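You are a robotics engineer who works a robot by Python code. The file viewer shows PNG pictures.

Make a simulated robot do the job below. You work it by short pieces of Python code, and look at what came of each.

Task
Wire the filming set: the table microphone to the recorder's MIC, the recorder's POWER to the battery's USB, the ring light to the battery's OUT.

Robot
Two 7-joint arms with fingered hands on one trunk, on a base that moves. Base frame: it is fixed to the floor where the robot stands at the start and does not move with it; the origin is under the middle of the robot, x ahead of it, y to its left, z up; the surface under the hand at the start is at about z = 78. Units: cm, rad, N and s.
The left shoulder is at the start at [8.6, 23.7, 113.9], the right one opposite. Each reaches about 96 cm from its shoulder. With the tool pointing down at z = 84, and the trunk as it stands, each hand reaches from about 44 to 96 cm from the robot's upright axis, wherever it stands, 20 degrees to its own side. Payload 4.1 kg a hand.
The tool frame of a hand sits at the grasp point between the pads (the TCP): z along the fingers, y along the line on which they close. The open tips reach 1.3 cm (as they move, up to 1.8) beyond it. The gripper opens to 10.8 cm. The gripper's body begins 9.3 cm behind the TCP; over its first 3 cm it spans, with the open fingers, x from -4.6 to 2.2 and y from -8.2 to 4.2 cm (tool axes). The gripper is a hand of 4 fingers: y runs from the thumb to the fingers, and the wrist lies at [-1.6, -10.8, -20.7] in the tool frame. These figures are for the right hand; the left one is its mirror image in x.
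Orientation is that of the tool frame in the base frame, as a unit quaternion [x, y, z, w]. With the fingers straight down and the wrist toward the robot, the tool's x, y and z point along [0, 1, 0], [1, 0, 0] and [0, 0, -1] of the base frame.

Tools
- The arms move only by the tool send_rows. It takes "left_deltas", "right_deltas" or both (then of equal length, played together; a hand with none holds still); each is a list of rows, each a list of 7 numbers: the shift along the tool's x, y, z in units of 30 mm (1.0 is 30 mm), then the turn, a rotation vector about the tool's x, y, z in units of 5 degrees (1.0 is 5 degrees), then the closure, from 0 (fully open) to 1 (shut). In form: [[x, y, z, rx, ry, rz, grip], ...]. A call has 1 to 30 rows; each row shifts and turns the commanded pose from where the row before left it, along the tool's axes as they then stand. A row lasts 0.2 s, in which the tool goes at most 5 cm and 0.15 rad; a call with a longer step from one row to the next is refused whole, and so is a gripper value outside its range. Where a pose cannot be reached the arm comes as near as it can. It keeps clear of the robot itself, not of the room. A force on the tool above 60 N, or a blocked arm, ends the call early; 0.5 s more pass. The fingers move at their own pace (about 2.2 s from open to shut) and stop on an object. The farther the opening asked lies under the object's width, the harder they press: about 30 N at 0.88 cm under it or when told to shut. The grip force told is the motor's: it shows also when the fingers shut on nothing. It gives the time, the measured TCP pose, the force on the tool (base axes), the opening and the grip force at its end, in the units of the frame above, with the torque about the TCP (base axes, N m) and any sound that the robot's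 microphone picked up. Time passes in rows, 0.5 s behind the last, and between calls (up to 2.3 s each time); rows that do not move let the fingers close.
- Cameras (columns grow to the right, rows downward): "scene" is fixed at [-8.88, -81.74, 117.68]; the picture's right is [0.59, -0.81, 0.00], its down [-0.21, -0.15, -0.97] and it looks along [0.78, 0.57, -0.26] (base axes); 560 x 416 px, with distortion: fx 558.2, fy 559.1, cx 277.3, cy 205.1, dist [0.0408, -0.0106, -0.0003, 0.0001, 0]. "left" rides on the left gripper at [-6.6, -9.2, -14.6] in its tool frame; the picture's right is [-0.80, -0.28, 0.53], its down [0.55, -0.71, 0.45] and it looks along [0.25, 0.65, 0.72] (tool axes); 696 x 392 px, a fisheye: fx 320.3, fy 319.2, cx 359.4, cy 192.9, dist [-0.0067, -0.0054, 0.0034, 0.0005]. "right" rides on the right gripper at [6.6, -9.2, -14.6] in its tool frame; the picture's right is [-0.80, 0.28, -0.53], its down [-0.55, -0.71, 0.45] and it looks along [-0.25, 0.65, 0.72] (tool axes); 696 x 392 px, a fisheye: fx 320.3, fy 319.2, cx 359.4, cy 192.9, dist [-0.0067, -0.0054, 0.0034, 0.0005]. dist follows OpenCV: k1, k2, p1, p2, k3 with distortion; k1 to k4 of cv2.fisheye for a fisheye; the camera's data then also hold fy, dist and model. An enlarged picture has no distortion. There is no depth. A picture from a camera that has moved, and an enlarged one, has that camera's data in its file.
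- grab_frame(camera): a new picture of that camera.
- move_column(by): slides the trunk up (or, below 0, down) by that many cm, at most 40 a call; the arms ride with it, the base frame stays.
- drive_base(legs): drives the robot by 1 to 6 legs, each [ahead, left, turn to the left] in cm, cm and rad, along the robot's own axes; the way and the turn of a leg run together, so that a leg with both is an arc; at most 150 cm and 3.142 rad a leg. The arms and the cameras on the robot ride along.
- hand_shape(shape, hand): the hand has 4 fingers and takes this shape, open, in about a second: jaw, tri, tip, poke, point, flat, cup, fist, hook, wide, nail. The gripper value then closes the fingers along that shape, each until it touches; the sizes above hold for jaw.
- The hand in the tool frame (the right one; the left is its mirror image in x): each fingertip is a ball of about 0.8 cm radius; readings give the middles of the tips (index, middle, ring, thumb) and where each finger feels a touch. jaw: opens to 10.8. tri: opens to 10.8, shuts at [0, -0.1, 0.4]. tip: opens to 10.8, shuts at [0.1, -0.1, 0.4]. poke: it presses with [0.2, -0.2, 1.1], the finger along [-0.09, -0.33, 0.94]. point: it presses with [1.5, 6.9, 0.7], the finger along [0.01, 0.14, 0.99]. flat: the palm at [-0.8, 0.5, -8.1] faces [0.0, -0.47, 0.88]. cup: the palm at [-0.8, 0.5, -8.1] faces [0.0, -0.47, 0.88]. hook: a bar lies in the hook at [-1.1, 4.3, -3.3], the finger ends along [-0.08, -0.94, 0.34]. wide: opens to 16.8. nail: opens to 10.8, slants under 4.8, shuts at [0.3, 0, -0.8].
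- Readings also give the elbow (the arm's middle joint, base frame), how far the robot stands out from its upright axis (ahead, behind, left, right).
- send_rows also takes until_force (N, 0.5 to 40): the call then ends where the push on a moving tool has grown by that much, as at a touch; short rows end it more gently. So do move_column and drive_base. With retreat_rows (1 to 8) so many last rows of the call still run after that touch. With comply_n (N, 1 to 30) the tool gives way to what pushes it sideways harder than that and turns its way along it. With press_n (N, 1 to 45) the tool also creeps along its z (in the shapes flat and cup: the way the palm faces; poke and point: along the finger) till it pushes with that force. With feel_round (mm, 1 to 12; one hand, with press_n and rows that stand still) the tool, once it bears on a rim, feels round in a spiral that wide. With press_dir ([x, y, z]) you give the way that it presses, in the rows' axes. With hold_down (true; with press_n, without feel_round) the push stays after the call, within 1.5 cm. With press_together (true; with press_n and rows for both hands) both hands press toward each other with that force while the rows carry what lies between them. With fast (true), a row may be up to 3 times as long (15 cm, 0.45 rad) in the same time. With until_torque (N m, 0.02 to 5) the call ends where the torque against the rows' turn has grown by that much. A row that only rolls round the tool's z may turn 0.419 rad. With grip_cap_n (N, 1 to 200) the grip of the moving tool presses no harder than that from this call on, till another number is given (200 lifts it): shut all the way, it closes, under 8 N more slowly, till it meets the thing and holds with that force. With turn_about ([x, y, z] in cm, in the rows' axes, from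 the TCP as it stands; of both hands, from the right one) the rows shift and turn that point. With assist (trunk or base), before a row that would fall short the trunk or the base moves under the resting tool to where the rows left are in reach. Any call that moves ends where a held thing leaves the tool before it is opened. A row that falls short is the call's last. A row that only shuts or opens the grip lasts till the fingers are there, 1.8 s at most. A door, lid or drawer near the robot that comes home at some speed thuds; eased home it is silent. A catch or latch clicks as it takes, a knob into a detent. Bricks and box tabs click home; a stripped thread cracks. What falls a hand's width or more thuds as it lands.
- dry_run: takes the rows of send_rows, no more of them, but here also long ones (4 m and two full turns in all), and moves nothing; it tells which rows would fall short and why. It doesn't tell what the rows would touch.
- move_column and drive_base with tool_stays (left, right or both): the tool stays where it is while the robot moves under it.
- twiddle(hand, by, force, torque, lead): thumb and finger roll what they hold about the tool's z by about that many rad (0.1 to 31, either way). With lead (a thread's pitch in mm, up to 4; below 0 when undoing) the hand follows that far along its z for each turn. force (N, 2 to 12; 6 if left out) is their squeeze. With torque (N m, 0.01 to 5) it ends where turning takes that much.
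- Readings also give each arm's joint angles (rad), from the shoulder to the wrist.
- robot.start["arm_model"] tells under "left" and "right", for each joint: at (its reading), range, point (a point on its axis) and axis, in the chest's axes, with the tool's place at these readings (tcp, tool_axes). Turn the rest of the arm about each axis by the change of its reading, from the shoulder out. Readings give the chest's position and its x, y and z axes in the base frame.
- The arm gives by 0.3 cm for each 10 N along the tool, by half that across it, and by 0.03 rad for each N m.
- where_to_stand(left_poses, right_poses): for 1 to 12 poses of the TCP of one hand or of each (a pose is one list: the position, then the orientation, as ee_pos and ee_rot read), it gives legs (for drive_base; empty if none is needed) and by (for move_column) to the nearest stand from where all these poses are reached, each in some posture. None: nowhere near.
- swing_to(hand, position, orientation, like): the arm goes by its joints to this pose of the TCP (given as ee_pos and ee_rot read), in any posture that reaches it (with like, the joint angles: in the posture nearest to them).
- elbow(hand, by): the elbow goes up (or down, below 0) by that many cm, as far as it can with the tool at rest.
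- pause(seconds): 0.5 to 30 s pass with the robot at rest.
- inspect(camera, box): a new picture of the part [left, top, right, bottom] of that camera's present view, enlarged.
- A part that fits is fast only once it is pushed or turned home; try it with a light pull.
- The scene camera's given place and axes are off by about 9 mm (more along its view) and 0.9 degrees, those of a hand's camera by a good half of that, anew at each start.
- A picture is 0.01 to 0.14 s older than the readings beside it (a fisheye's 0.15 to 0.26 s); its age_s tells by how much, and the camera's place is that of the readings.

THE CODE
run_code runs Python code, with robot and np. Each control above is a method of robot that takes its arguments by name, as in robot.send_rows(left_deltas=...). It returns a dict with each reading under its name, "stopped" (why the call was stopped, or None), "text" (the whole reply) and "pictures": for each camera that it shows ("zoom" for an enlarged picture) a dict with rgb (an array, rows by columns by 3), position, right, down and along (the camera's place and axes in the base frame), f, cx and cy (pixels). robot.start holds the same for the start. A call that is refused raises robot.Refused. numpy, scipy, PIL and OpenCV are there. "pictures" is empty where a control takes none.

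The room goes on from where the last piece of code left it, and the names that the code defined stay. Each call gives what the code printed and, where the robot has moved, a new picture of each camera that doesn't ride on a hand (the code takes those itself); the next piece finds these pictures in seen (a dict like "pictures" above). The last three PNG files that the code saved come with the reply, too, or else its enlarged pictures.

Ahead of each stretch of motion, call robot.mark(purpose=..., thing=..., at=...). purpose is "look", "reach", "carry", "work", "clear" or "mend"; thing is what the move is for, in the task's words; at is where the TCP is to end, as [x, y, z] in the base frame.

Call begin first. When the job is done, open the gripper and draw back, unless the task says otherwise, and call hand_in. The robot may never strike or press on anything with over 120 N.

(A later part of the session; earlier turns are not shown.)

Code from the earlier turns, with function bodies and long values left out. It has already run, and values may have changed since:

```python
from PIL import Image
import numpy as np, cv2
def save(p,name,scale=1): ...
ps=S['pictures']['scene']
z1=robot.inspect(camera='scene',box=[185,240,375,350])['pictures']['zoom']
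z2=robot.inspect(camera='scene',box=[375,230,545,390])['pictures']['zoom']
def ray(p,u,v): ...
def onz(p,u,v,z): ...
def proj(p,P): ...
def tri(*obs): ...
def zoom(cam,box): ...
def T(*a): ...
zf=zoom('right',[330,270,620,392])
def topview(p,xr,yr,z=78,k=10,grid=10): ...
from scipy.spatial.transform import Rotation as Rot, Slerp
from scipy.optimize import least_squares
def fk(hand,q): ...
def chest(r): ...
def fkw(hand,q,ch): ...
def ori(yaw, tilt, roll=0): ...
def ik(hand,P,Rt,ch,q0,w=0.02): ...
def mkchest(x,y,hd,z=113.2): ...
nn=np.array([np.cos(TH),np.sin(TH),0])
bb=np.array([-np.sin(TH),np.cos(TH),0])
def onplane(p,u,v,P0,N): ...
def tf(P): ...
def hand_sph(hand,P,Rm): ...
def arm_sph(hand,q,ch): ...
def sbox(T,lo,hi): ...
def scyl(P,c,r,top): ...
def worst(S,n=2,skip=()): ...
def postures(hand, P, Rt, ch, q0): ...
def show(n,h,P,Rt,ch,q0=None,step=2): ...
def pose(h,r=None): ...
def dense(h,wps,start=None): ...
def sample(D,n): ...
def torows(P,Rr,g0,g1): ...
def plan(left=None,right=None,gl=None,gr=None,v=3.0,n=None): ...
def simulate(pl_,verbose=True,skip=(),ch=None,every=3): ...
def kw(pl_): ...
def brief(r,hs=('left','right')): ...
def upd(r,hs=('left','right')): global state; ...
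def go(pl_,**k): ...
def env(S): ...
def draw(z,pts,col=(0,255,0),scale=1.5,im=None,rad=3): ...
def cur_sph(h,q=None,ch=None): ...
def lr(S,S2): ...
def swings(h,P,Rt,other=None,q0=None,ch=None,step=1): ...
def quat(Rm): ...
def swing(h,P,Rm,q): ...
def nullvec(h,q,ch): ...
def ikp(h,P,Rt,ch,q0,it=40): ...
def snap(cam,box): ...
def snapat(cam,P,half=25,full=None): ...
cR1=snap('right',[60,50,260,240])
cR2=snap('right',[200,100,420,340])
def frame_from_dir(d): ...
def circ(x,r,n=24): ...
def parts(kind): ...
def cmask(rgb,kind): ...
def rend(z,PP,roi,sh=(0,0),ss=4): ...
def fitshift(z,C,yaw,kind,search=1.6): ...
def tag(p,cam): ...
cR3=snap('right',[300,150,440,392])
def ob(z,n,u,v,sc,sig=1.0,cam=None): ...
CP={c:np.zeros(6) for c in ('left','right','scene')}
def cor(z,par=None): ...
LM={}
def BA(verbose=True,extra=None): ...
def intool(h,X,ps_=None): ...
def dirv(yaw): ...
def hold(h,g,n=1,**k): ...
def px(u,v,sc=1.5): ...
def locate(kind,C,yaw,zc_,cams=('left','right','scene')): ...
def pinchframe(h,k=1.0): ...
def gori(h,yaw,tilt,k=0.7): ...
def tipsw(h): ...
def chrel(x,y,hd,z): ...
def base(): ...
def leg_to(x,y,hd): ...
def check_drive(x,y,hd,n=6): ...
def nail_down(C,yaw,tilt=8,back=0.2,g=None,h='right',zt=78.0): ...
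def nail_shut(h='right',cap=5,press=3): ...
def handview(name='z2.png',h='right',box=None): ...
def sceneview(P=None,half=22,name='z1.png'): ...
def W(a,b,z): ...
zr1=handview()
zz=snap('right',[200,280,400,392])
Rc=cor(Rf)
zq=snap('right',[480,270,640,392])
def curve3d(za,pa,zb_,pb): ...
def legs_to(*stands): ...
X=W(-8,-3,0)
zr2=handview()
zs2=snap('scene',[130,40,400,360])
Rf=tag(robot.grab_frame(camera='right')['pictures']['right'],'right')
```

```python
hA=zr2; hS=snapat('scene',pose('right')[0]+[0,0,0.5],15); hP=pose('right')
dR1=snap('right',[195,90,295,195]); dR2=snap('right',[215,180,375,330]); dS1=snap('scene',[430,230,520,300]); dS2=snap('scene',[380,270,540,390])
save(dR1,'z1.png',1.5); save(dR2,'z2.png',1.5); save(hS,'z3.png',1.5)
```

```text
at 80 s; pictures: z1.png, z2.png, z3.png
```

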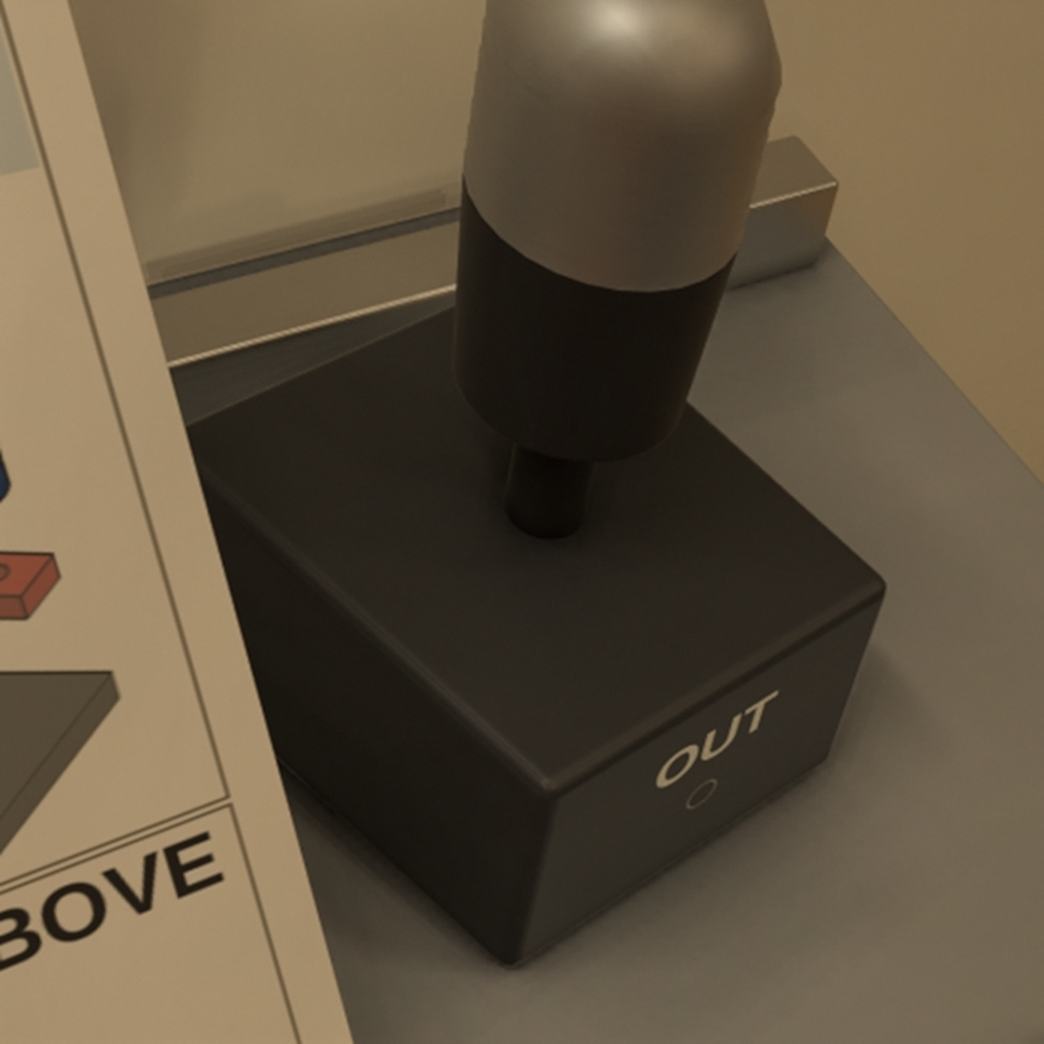

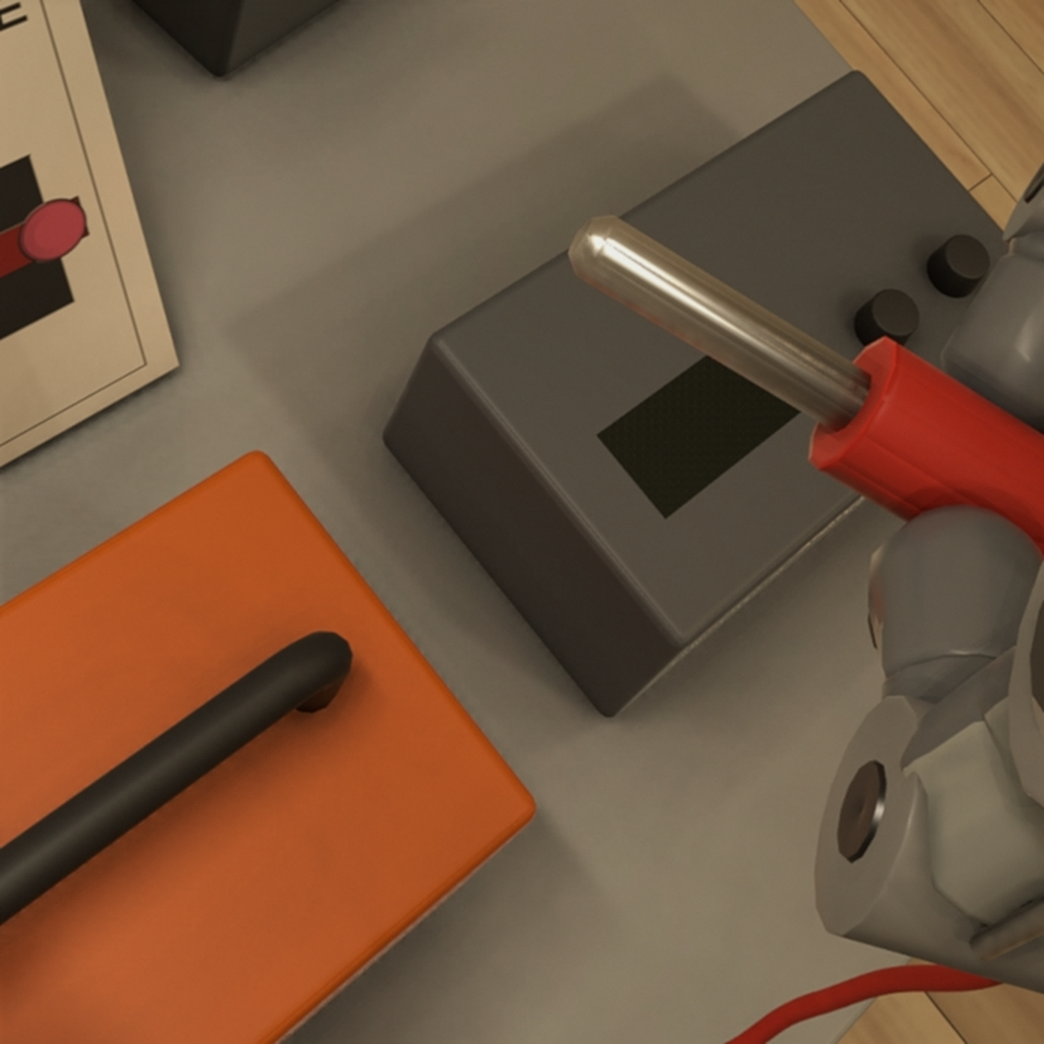

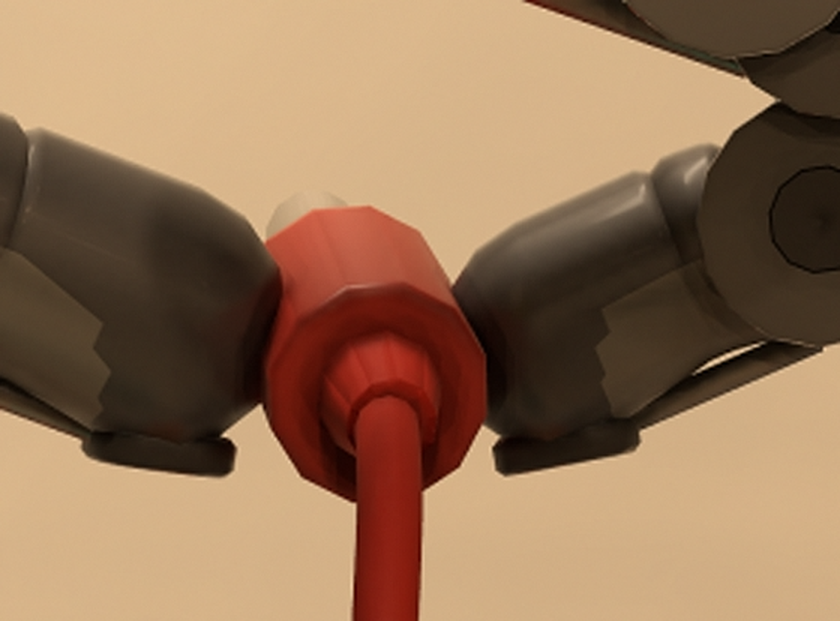

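```python
save(dS1,'z1.png',2); save(dS2,'z2.png',2)
```

```text
at 80 s; pictures: z1.png, z2.png
```

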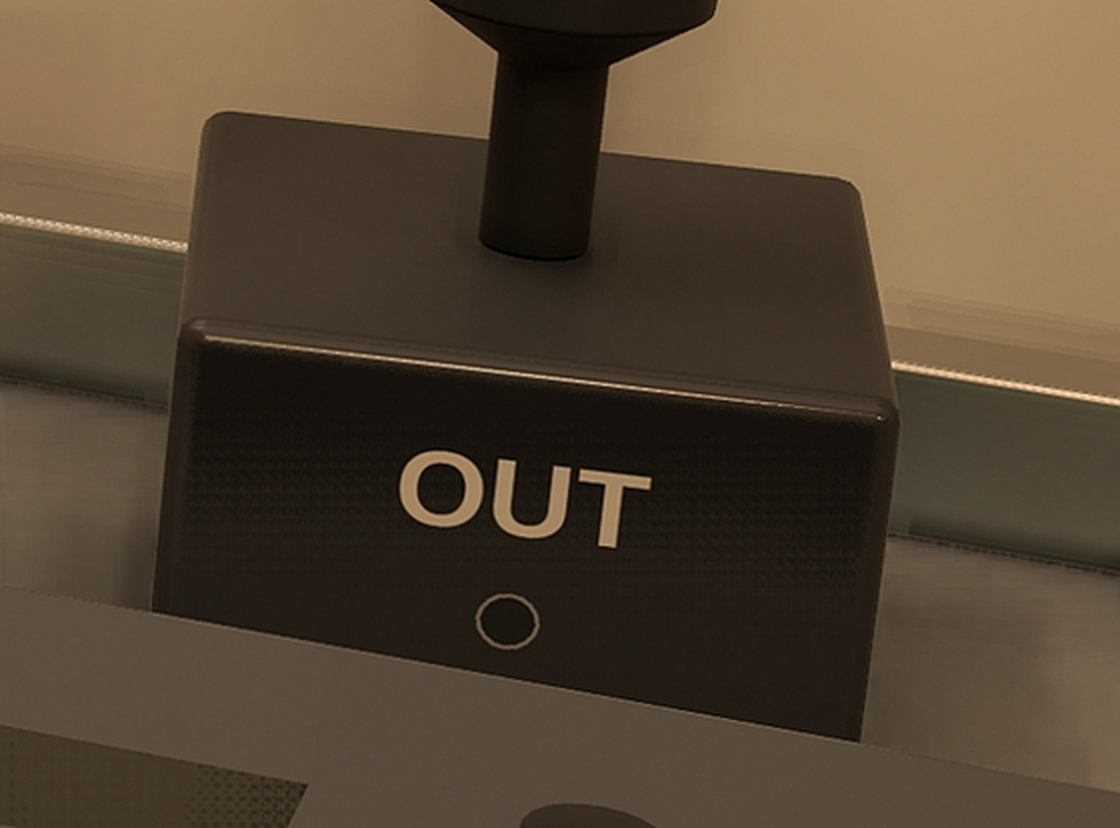

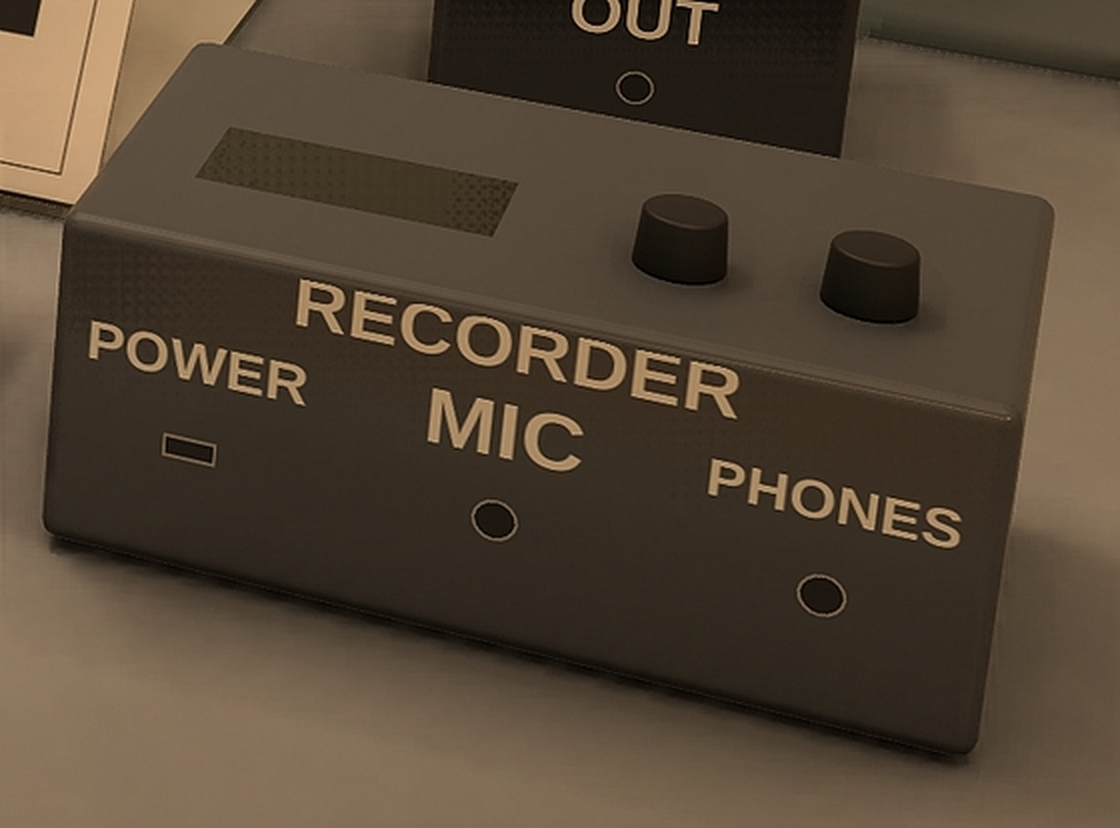

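```python
z1t=tag(z1,'scene'); z2t=tag(z2,'scene')
for n,a,b in [('micout',(dR1,702,794,1.5),(dS1,508,621,2)),('micT',(dR1,778,692,1.5),(dS1,652,476,2)),('micFL',(dR1,548,790,1.5),(dS1,196,334,2)),('micFR',(dR1,882,588,1.5),(dS1,889,413,2)),
  ('dBL',(dR2,597,435,1.5),(dS2,229,128,2)),('dFL',(dR2,666,519,1.5),(dS2,195,177,2)),('k1',(dR2,893,314,1.5),(dS2,684,212,2)),('k2',(dR2,965,260,1.5),(dS2,875,248,2)),('recFL',(dR2,682,644,1.5),(dS2,70,217,2)),
  ('batFR',(dR2,531,806,1.5),(z1t,701,238,1.5)),('batBR',(dR2,258,455,1.5),(z1t,806,137,1.5))]:
    sg=3 if n in('micFL','micFR','recFL','batFR','batBR') else 1.2
    ob(a[0],n,a[1],a[2],a[3],sg); ob(b[0],n,b[1],b[2],b[3],sg)
zft=tag(zf,'right')
for n,(u,v) in dict(dBL=(345,450),dFL=(349,497)).items(): ob(zft,n,u,v,1.5,1.5)
BA()
# nominal mount of the right camera in the tool frame
ms=[];rs=[]
for z in (cR1,cR2,cR3,dR1,dR2,hA,zr1):
    P_,R_=z['tool']; ms.append((np.array(z['position'])-P_)@R_); rs.append(R_.T@np.stack([z['right'],z['down'],z['along']],1))
print(np.array(ms)); print(Rot.from_matrix(rs).mean().as_matrix())
```

```text
left [ 0.1  -0.14 -0.26 -0.04  0.25  0.97] [0.07 0.09 0.11 0.14 0.12 0.1 ]
right [-0.13 -0.28  0.32  0.07  0.15  0.17] [0.06 0.07 0.08 0.1  0.08 0.05]
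scene [ 0.14  0.49 -1.6   0.24  0.49 -0.89] [0.24 0.4  0.33 0.18 0.11 0.14]
Ar [72.56 33.33 78.6 ] [76.88 21.57 78.6 ] [0.12 0.14 0.19]
Cr [83.39 35.07 78.58] [87.85 21.59 78.58] [0.16 0.16 0.16]
batBR [ 66.72 -45.32  87.6 ] [ 58.81 -55.2   87.6 ] [0.15 0.12 0.27]
batFR [ 56.3  -46.99  87.46] [ 48.26 -55.22  87.46] [0.11 0.13 0.26]
board [64.55 13.25 78.59] [65.83  2.99 78.59] [0.08 0.07 0.22]
cardBL [66.64 -5.57 78.37] [ 64.94 -15.92  78.37] [0.09 0.08 0.13]
cardTL [ 81.25  -3.28 104.48] [ 79.73 -15.95 104.48] [0.15 0.09 0.13]
cup1 [59.47 16.92 84.25] [61.39  7.41 84.25] [0.11 0.13 0.12]
cup2 [58.4  23.83 84.13] [61.41 14.4  84.13] [0.1  0.12 0.36]
dBL [ 64.01 -54.09  85.29] [ 54.76 -63.43  85.29] [0.1  0.12 0.23]
dFL [ 61.06 -54.57  85.31] [ 51.78 -63.45  85.31] [0.08 0.12 0.23]
k1 [ 63.11 -63.84  86.38] [ 52.35 -72.93  86.38] [0.1  0.16 0.25]
k2 [ 63.65 -67.31  86.39] [ 52.33 -76.44  86.39] [0.11 0.17 0.26]
micFL [ 81.94 -52.55  84.54] [ 72.71 -64.72  84.54] [0.19 0.12 0.26]
micFR [ 84.8  -61.64  84.58] [ 74.12 -74.15  84.58] [0.21 0.16 0.28]
micT [ 83.67 -58.78  83.28] [ 73.44 -71.15  83.28] [0.17 0.14 0.26]
micout [ 83.12 -57.16  80.81] [ 73.16 -69.46  80.81] [0.17 0.13 0.27]
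recFL [ 57.97 -53.23  85.14] [ 48.93 -61.64  85.14] [0.13 0.14 0.26]
redF [77.46 22.59 78.68] [80.04 10.2  78.68] [0.07 0.05 0.1 ]
redN [66.67 21.04 78.66] [69.14 10.35 78.66] [0.06 0.05 0.09]
y1 [84.71 12.26 78.69] [85.59 -1.15 78.69] [0.08 0.05 0.11]
y2 [86.57  0.91 78.68] [ 85.64 -12.65  78.68] [0.14 0.06 0.16]
rms 1.0 [('left', 'y2', [2.8, 0.5]), ('left', 'redF', [-3.1, 1.1]), ('left', 'redF', [-2.8, -0.4]), ('left', 'y1', [-2.8, 0.2]), ('left', 'y2', [-2.1, 3.0]), ('right', 'redN', [3.9, -1.0]), ('right', 'redN', [4.1, -0.1]), ('right', 'redF', [3.3, 0.4]), ('right', 'Rt', [2.4, -0.2]), ('right', 'Li', [0.1, 3.8]), ('right', 'Cr', [-2.1, 0.8])]
[[  6.47  -9.04 -14.41]
 [  6.53  -9.13 -14.51]
 [  6.53  -9.13 -14.51]
 [  6.76  -9.14 -14.62]
 [  6.76  -9.14 -14.62]
 [  6.75  -9.13 -14.63]
 [  6.33  -9.05 -14.69]]
[[-0.8  -0.55 -0.25]
 [ 0.28 -0.71  0.65]
 [-0.53  0.45  0.72]]
at 80 s; pictures: none, as the robot has not moved
```

```python
MP=np.array([6.6,-9.17,-14.58]); MR=Rot.from_matrix(rs).mean().as_matrix()
def toolof(z):
    M=np.stack([z['right'],z['down'],z['along']],1); R_=Rot.from_matrix(M@MR.T).as_matrix(); return np.array(z['position'])-R_@MP,R_
def plugframe(x):  # x: centre(3), yaw, pitch, roll (deg) in the tool frame; columns: axis, side, (tool-z like) down
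    return Rot.from_euler('ZYX',[x[3],-x[4],x[5]],degrees=True).as_matrix()
def plugw(x,tp,pts):
    return (np.atleast_2d(pts)@plugframe(x).T+x[:3])@tp[1].T+tp[0]
def fitplug(obs,tp,x0,sig_scene=0.15,prior=None):
    # obs: (picture, point in plug frame, u, v, scale)
    def res(y):
        x=y[:6]; out=[]
        for z,pt,u,v,sc in obs:
            X=plugw(x,tp,pt)[0]+(y[6:9] if z['cam']!='right' else 0); zc_=cor(z)
            pxcm=np.linalg.norm(proj(zc_,X+np.array(zc_['right']))[0]-proj(zc_,X)[0])
            out.append((proj(zc_,X)[0]-px(u,v,sc))/pxcm/0.025)
        pr_=np.array([.3,.15,.15,8,20,5]) if prior is None else np.array(prior)
        return np.r_[np.concatenate(out),y[6:9]/sig_scene,(x-x0)/pr_]
    r=least_squares(res,np.r_[x0,0,0,0]); sd=np.sqrt(np.diag(np.linalg.inv(r.jac.T@r.jac)))
    print('plug',r.x[:6],'sd',sd[:6],'shift',r.x[6:],'res',r.fun[:2*len(obs)].round(1)); return r.x[:6],r.x[6:]
def wire(kind):
    if kind in('red','yel'):
        rb,rp,Lp={'red':(.7,.3175,3.0),'yel':(.65,.275,0.95)}[kind]
        return [circ(1.4+Lp,rp*.55),circ(1.4+Lp-.15,rp),circ(1.4,rp),circ(1.4,rb),circ(-1.4,rb),circ(-2.4,.27)]
    w,h,wp,hp,Lp={'A':(.84,.4,.6,.225,1.2),'C':(.64,.4,.42,.13,.7)}[kind]
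    rect=lambda x,a,b:np.array([[x,a,b],[x,-a,b],[x,-a,-b],[x,a,-b]])
    return [rect(1.4+Lp,wp,hp),rect(1.4,wp,hp),rect(1.4,w,h),rect(-1.4,w,h),circ(-2.4,.25)]
def overlay(z,x,tp,kind,name,sh=0,sc=1.5,extra=None):
    zc_=cor(z); im=cv2.resize(np.asarray(z['rgb']),None,fx=sc,fy=sc,interpolation=cv2.INTER_CUBIC)
    for c in wire(kind):
        uv=(proj(zc_,plugw(x,tp,c)+sh)+.5)*sc-.5; cv2.polylines(im,[np.round(uv*8).astype(np.int32)],True,(0,255,0),1,cv2.LINE_AA,3)
    if extra is not None: draw(zc_,extra,(0,255,255),sc,im,4)
    Image.fromarray(im).save(name)
tp=toolof(dR2)
obs=[(dR2,[4.4,0,0],588,240,1.5),(dR2,[1.4,0,0],850.5,400.5,1.5),(hS,[-1.4,0,0],376,394,1.5),(hS,[-2.4,0,0],393,419,1.5),(hS,[1.4,0,0],352,317,1.5),(hS,[4.25,0,0],313,240,1.5)]
xr,sh=fitplug(obs,tp,np.array([0.35,0,-0.8,-3,0,0]))
overlay(dR2,xr,tp,'red','z1.png'); overlay(hS,xr,tp,'red','z2.png',sh)
```

```text
plug [ 0.28  0.13 -0.49 -1.47 -1.06 -0.  ] sd [0.03 0.05 0.08 0.26 0.27 5.  ] shift [ 0.03 -0.05  0.03] res [-1.8 -1.1  2.   1.   0.9 -0.4 -0.2  0.6 -1.4 -0.5  0.6  0.3]
at 80 s; pictures: z1.png, z2.png
```

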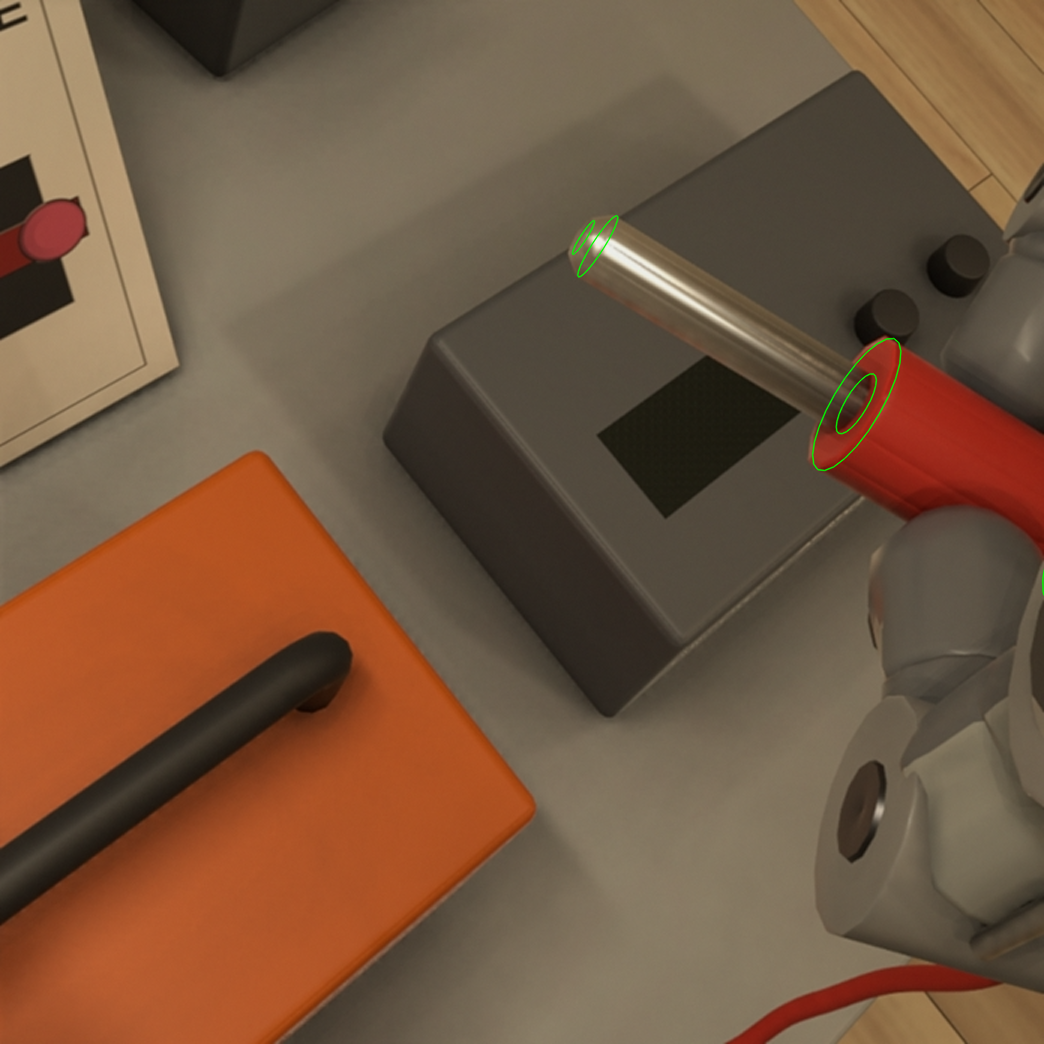

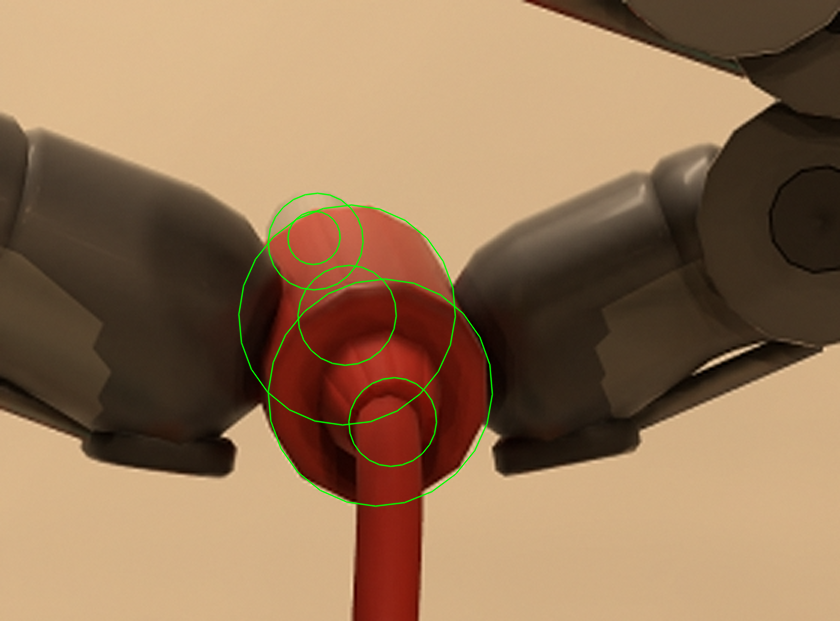

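```python
p=plan(right=[(W(45,-63,103),ori(22,13)),(W(41,-69,87),ori(10,16))],v=3.2); simulate(p,every=3); print(robot.dry_run(**kw(p))['text'][:100])
go(p)
zr3=handview()
SK={'mic':onplane(cor(dS2),*px(494,521,2),W(48.8,0,0),nn),'pow':onplane(cor(dS2),*px(189,450,2),W(48.8,0,0),nn)}; print({k:tf(v) for k,v in SK.items()})
eR1=snapat('right',SK['mic']+1.5*bb,62); Image.fromarray(draw(cor(eR1),[SK['mic'],SK['pow']])).save('z1.png')
hS=snapat('scene',pose('right')[0]+[0,0,1],25); save(hS,'z3.png',1.5)
```

```text
0  r [ 54. -43. 116.] e0.0 elb[ 45. -68. 147.] [(13.8, 'ring', 9), (25.3, 'handle', 0)] LR 10.9
3  r [ 54. -48. 112.] e0.0 elb[ 44. -72. 145.] [(15.3, 'ring', 9), (22.2, 'handle', 9)] LR 15.6
6  r [ 54. -54. 105.] e0.0 elb[ 43. -76. 141.] [(16.2, 'ring', 16), (17.9, 'handle', 9)] LR 21.9
9  r [ 54. -58.  97.] e0.0 elb[ 43. -77. 136.] [(12.8, 'rec', 0), (13.2, 'knobs', 0)] LR 27.2
12  r [ 52. -61.  89.] e0.0 elb[ 43. -77. 131.] [(7.5, 'rec', 0), (10.3, 'knobs', 0)] LR 32.6
14  r [ 51. -62.  87.] e0.0 elb[ 43. -77. 129.] [(6.9, 'rec', 0), (9.4, 'table', 0)] LR 34.2
q end {'right': array([ 1.24,  1.  , -1.84,  1.95, -2.31,  1.54, -0.04])}
every row is in reach
right fingertips at the last pose, as now bent (base frame): [[51.6, -63.0, 88
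t 82.8 stopped None base [-2.45, -36.01, 0.154] chest z 131.21 out [71.7, 28.9, 39.6, 56.7]
right pos [51.34, -61.91, 87.03] rot [0.987, 0.084, 0.137, -0.011] F [0.4, 0.1, 0.0] T [-0.02, 0.01, -0.01] w 1.06 gf 4.9 
   tips [0.32, 1.3, -0.84] [0.09, -1.36, -0.85] elb [42.71, -77.49, 128.81] q [1.236, 1.009, -1.831, 1.958, -2.311, 1.553, -0.045]
  >> right_touch: [[0.24, 0.71, -0.84], -, -, [0.13, -0.71, -0.74]]
  >> right joints allow a turn about the tool's z of: [6.283, -0.873]
  >> stops so far: 2
  err right [ 0.05 -0.17  0.03] [-0.11  0.19 -0.28]
{'mic': array([ 48.8 , -70.46,  80.7 ]), 'pow': array([ 48.8 , -64.44,  80.71])}
at 83 s; pictures: scene, z2.png, z1.png, z3.png
```

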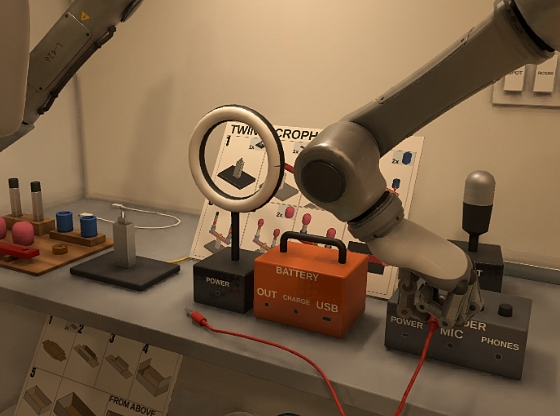

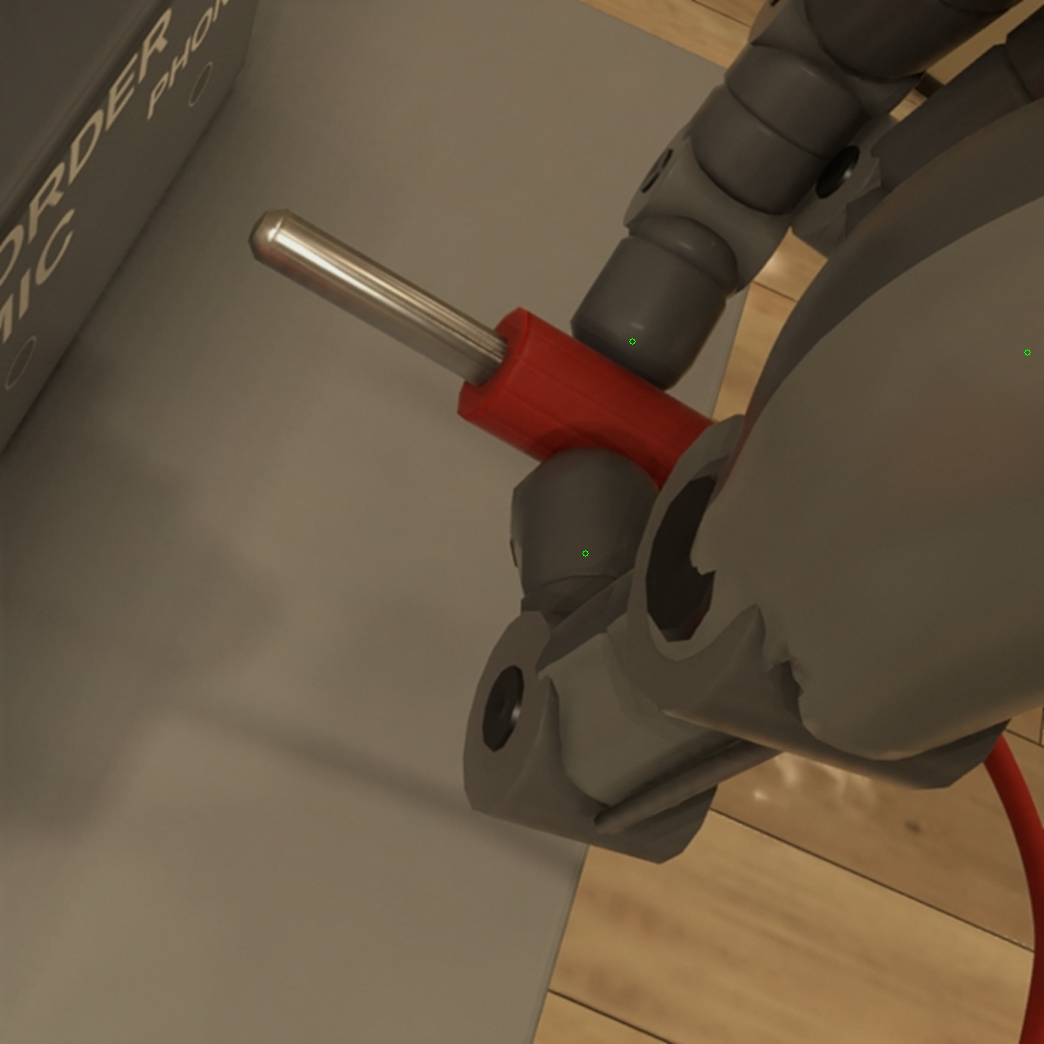

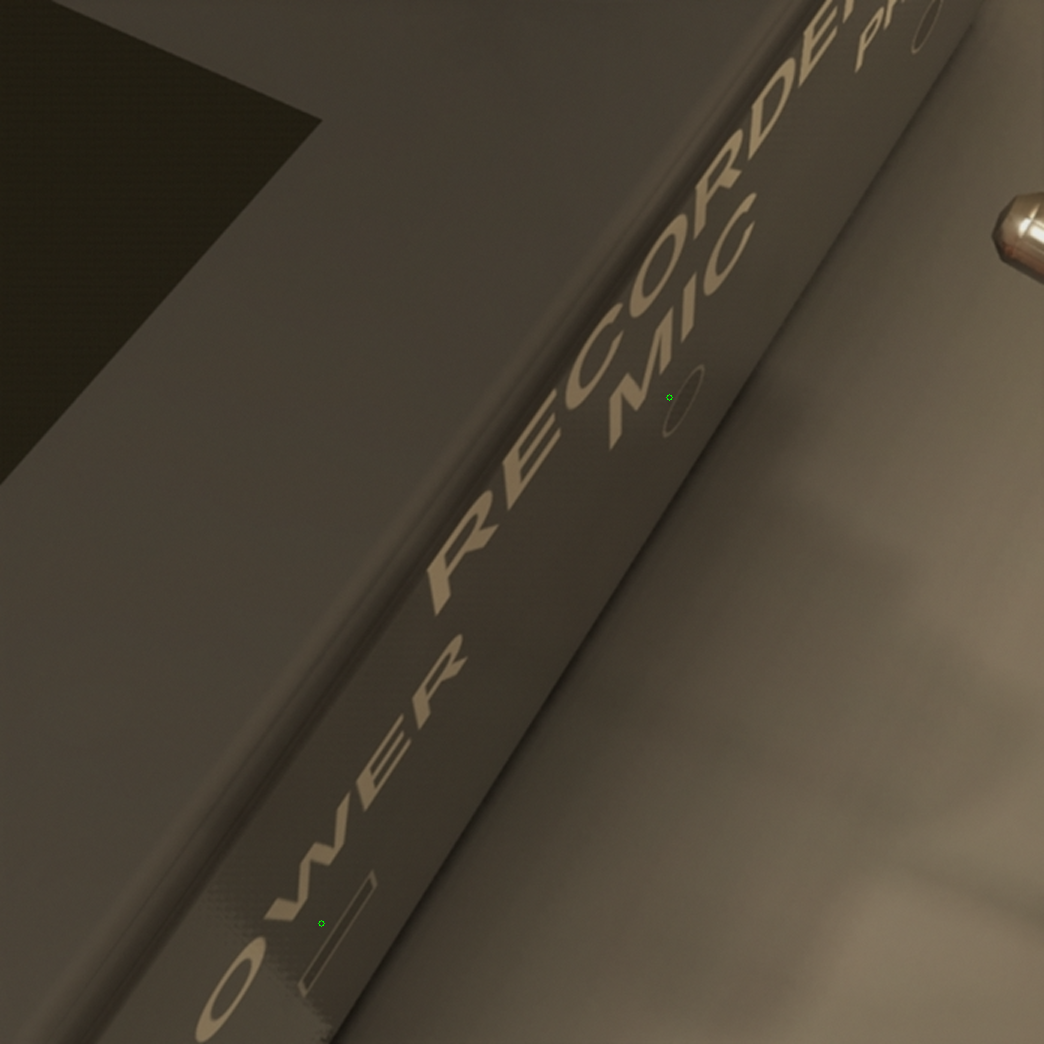

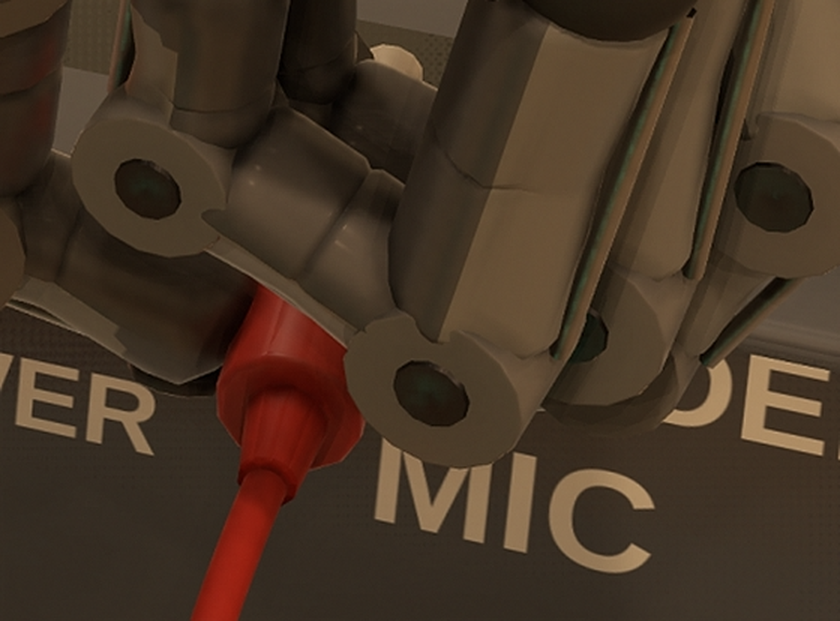

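```python
for n,a,b in [('sMIC',(eR1,684,401,1.5),(dS2,494,521,2)),('sPOW',(eR1,338,934,1.5),(dS2,189,450,2)),('sPH',(eR1,927,26,1.5),(dS2,821,595,2)),('dFR',(eR1,322,120,1.5),(dS2,494,236,2))]:
    ob(a[0],n,a[1],a[2],a[3],4); ob(b[0],n,b[1],b[2],b[3],1.2)
BA(verbose=False); print(CP)
for n in ('sMIC','sPOW','sPH','dFR','dFL','micout','micFL','micFR','batFR'): print(n,tf(LM[n]))
print(tri((cor(eR1),*px(684,401)),(cor(dS2),*px(494,521,2))))
print('rec bottom',[tf(onplane(cor(dS2),*px(u,v,2),LM['sMIC'],nn)) for u,v in [(300,592),(700,690)]],[tf(onplane(cor(eR1),*px(u,v),LM['sMIC'],nn)) for u,v in [(332,1043),(600,616),(760,362)]])
tp=toolof(zr3)
obs=[(zr3,[4.32,0,0],266,232,1.5),(zr3,[1.4,0,0],493,361,1.5),(hS,[-1.4,0,0],291,408,1.5),(hS,[-2.4,0,0],267,486,1.5)]
xr,sh=fitplug(obs,tp,np.array([0.3,0.02,-0.62,-1.5,0,0]),prior=[.3,.08,.08,1.5,3,5])
overlay(zr3,xr,tp,'red','z1.png'); overlay(hS,xr,tp,'red','z2.png',sh)
```

```text
{'left': array([ 0.09, -0.15, -0.26, -0.05,  0.26,  0.98]), 'right': array([-0.13, -0.31,  0.31,  0.02,  0.14,  0.19]), 'scene': array([ 0.04,  0.38, -1.57,  0.18,  0.53, -0.88])}
sMIC [ 48.62 -70.43  80.83]
sPOW [ 48.61 -64.41  80.83]
sPH [ 48.65 -76.43  80.85]
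dFR [ 51.7  -69.44  85.38]
dFL [ 51.76 -63.41  85.34]
micout [ 73.13 -69.42  80.82]
micFL [ 72.69 -64.69  84.56]
micFR [ 74.09 -74.11  84.6 ]
batFR [ 48.26 -55.18  87.5 ]
(array([ 59.04, -61.96,  80.83]), [0.01, 0.01])
rec bottom [array([ 48.62, -66.87,  78.31]), array([ 48.62, -74.52,  78.31])] [array([ 48.62, -63.95,  78.43]), array([ 48.62, -68.73,  78.54]), array([ 48.62, -72.33,  78.59])]
plug [ 0.38  0.08 -0.59 -2.83 -1.56 -0.  ] sd [0.03 0.05 0.06 0.86 1.42 5.  ] shift [ 0.   -0.08 -0.01] res [-0.4 -1.   0.5  1.1 -1.3  1.3  1.2 -1.3]
at 83 s; pictures: z1.png, z2.png
```

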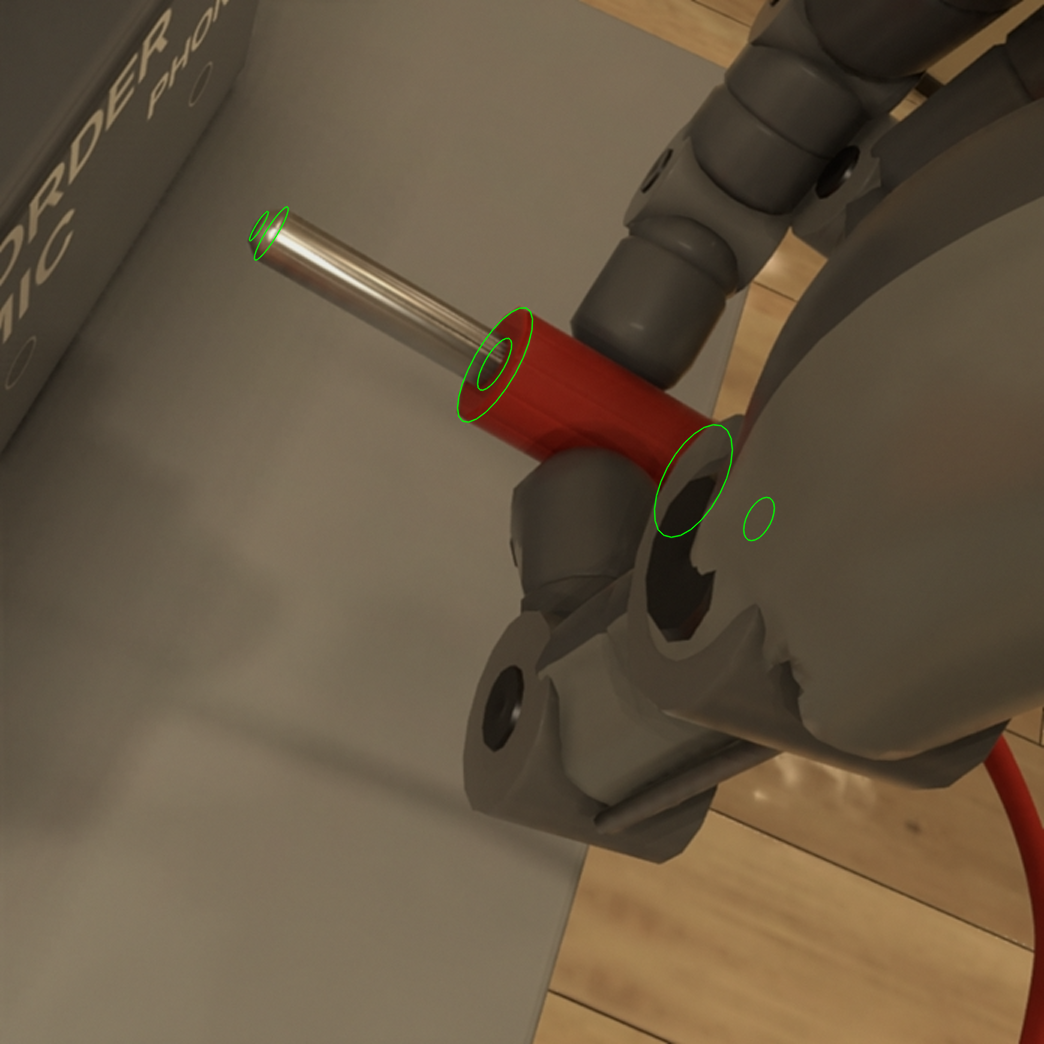

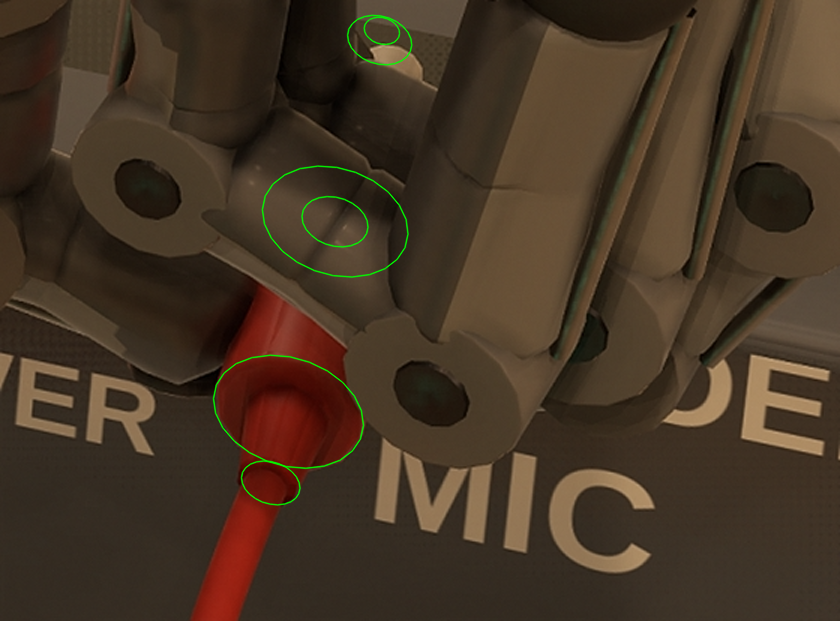

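```python
obs.append((hS,[4.22,0,0],391,71,1.5))
xr,sh=fitplug(obs,tp,np.array([0.3,0.02,-0.62,-1.5,0,0]),prior=[.3,.08,.08,1.5,3,5])
def toolfor(x,S,yaw,gap,Ltip,roll=0,pitch=0):
    # tool pose that puts the plug's tip `gap` before socket S, plug level along yaw
    Fw=ori(yaw,pitch,roll); Rt=Fw@plugframe(x).T
    tip=np.array(S)-gap*dirv(yaw); return tip-Rt@(x[:3]+plugframe(x)@[Ltip,0,0]),Rt
Smic=LM['sMIC']-[0,0,0.05]
Pp,Rp=toolfor(xr,Smic,9,0.6,4.35); print(tf(Pp),Rp)
P0=pose('right')[0]; print('reading now',P0,'picture',tp[0])
p=plan(right=[(Pp-0.8*nn+[0,0,1.5],Slerp([0,1],Rot.from_matrix([pose('right')[1],Rp]))(0.8).as_matrix()),(Pp,Rp)],v=1.5); simulate(p,every=4)
robot.mark(purpose='carry',thing='microphone lead to the recorder MIC',at=[float(x) for x in Pp])
go(p)
zr4=handview(); hS=snapat('scene',Smic-2*nn,25); Image.fromarray(draw(cor(hS),[Smic])).save('z1.png')
```

```text
plug [ 0.34  0.12 -0.59 -1.55  1.57  0.  ] sd [0.02 0.04 0.06 0.25 0.35 5.  ] shift [-0.   -0.1  -0.06] res [-0.9 -0.6  0.9  0.8 -0.9  2.4  0.7 -2.1  0.1 -0.5]
[ 43.35 -70.31  80.18] [[ 0.99  0.13  0.03]
 [ 0.13 -0.99  0.  ]
 [ 0.03 -0.   -1.  ]]
reading now [ 51.34 -61.91  87.03] picture [ 51.33 -61.99  87.19]
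0  r [ 51. -62.  87.] e0.0 elb[ 43. -77. 129.] [(6.9, 'rec', 0), (9.5, 'table', 0)] LR 34.0
4  r [ 53. -63.  83.] e0.0 elb[ 43. -76. 126.] [(4.9, 'table', 0), (5.0, 'rec', 1)] LR 34.3
7  r [ 54. -63.  80.] e0.0 elb[ 44. -75. 125.] [(2.6, 'table', 0), (3.6, 'rec', 1)] LR 34.4
q end {'right': array([ 1.16,  0.89, -1.81,  1.56, -2.1 ,  1.43, -0.39])}
t 84.4 stopped None base [-2.45, -36.01, 0.154] chest z 131.21 out [71.7, 28.9, 39.6, 54.3]
right pos [53.67, -62.59, 80.27] rot [0.998, 0.065, 0.014, -0.002] F [0.5, -0.6, 0.0] T [0.02, 0.0, -0.01] w 1.06 gf 5.0 
   tips [0.32, 1.3, -0.84] [0.09, -1.36, -0.85] elb [43.7, -74.76, 124.56] q [1.164, 0.897, -1.813, 1.58, -2.107, 1.433, -0.374]
  >> right_touch: [[0.24, 0.7, -0.85], -, -, [0.19, -0.7, -0.69]]
  >> right joints allow a turn about the tool's z of: [4.014, -1.222]
  >> stops so far: 2
  err right [-0.14  0.07  0.09] [ 0.09 -0.04 -0.  ]
at 84 s; pictures: scene, z2.png, z1.png
```

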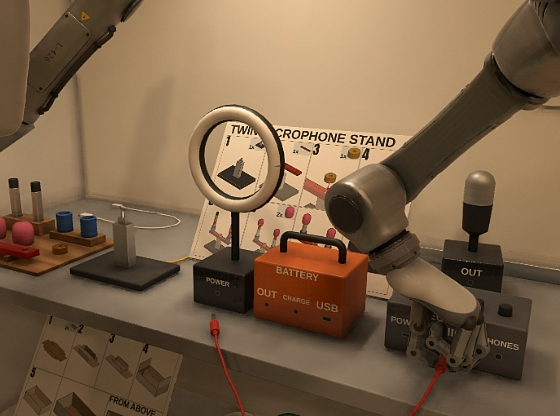

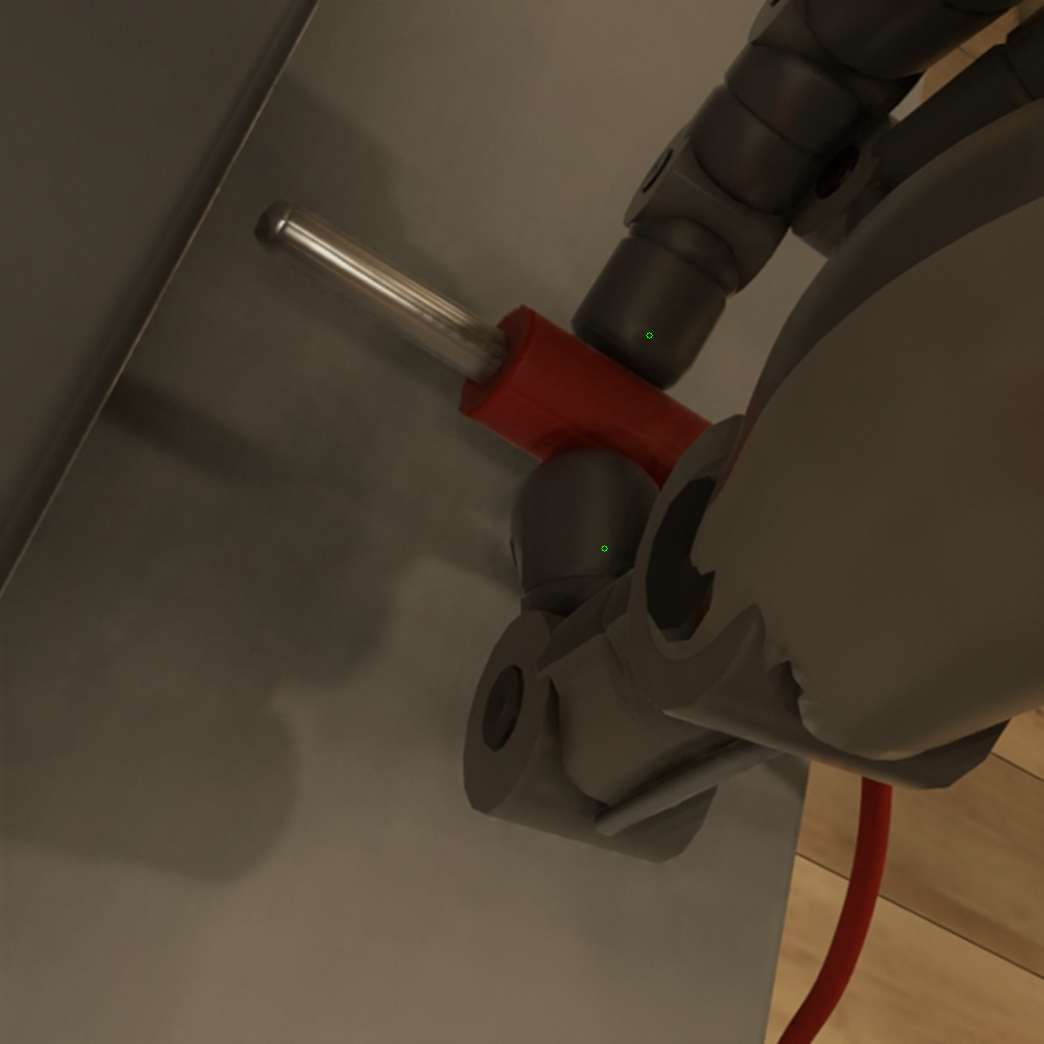

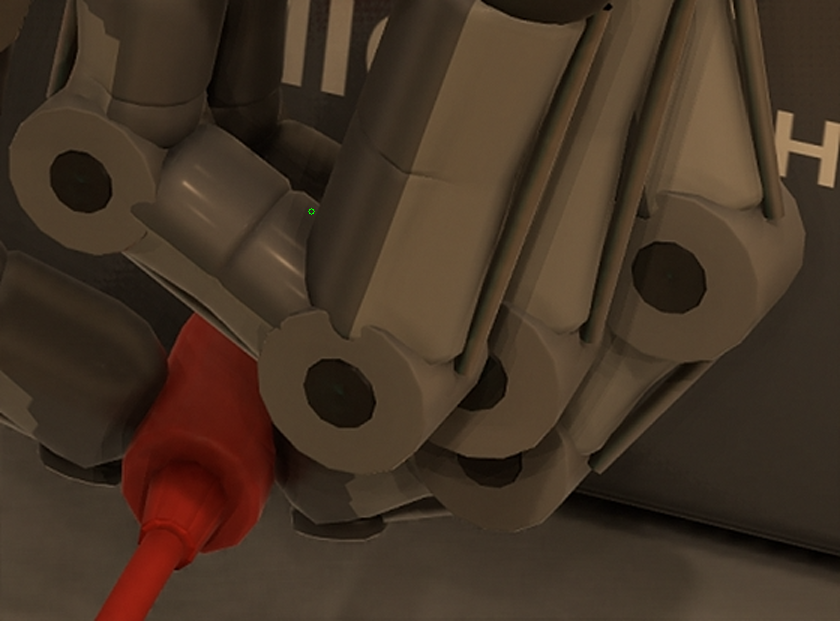

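```python
tS=snap('scene',[170,295,290,416]); save(tS,'z1.png',1.8)
o=locate('red',W(40.5,-38,78.72),45,78.72,('scene',))
for a in o: print(tf(a[0]))
Sc=cor(tag(ps,'scene')); print([tf(onz(Sc,*px(u,v,2.5),78)) for u,v in [(700,905),(1150,1035)]])
```

```text
scene [ 46.44 -30.86  78.72] 47 0.78
[ 41.04 -37.75  78.72]
[array([ 38.18, -50.12,  78.  ]), array([ 38.1 , -73.65,  78.  ])]
at 84 s; pictures: z1.png
```

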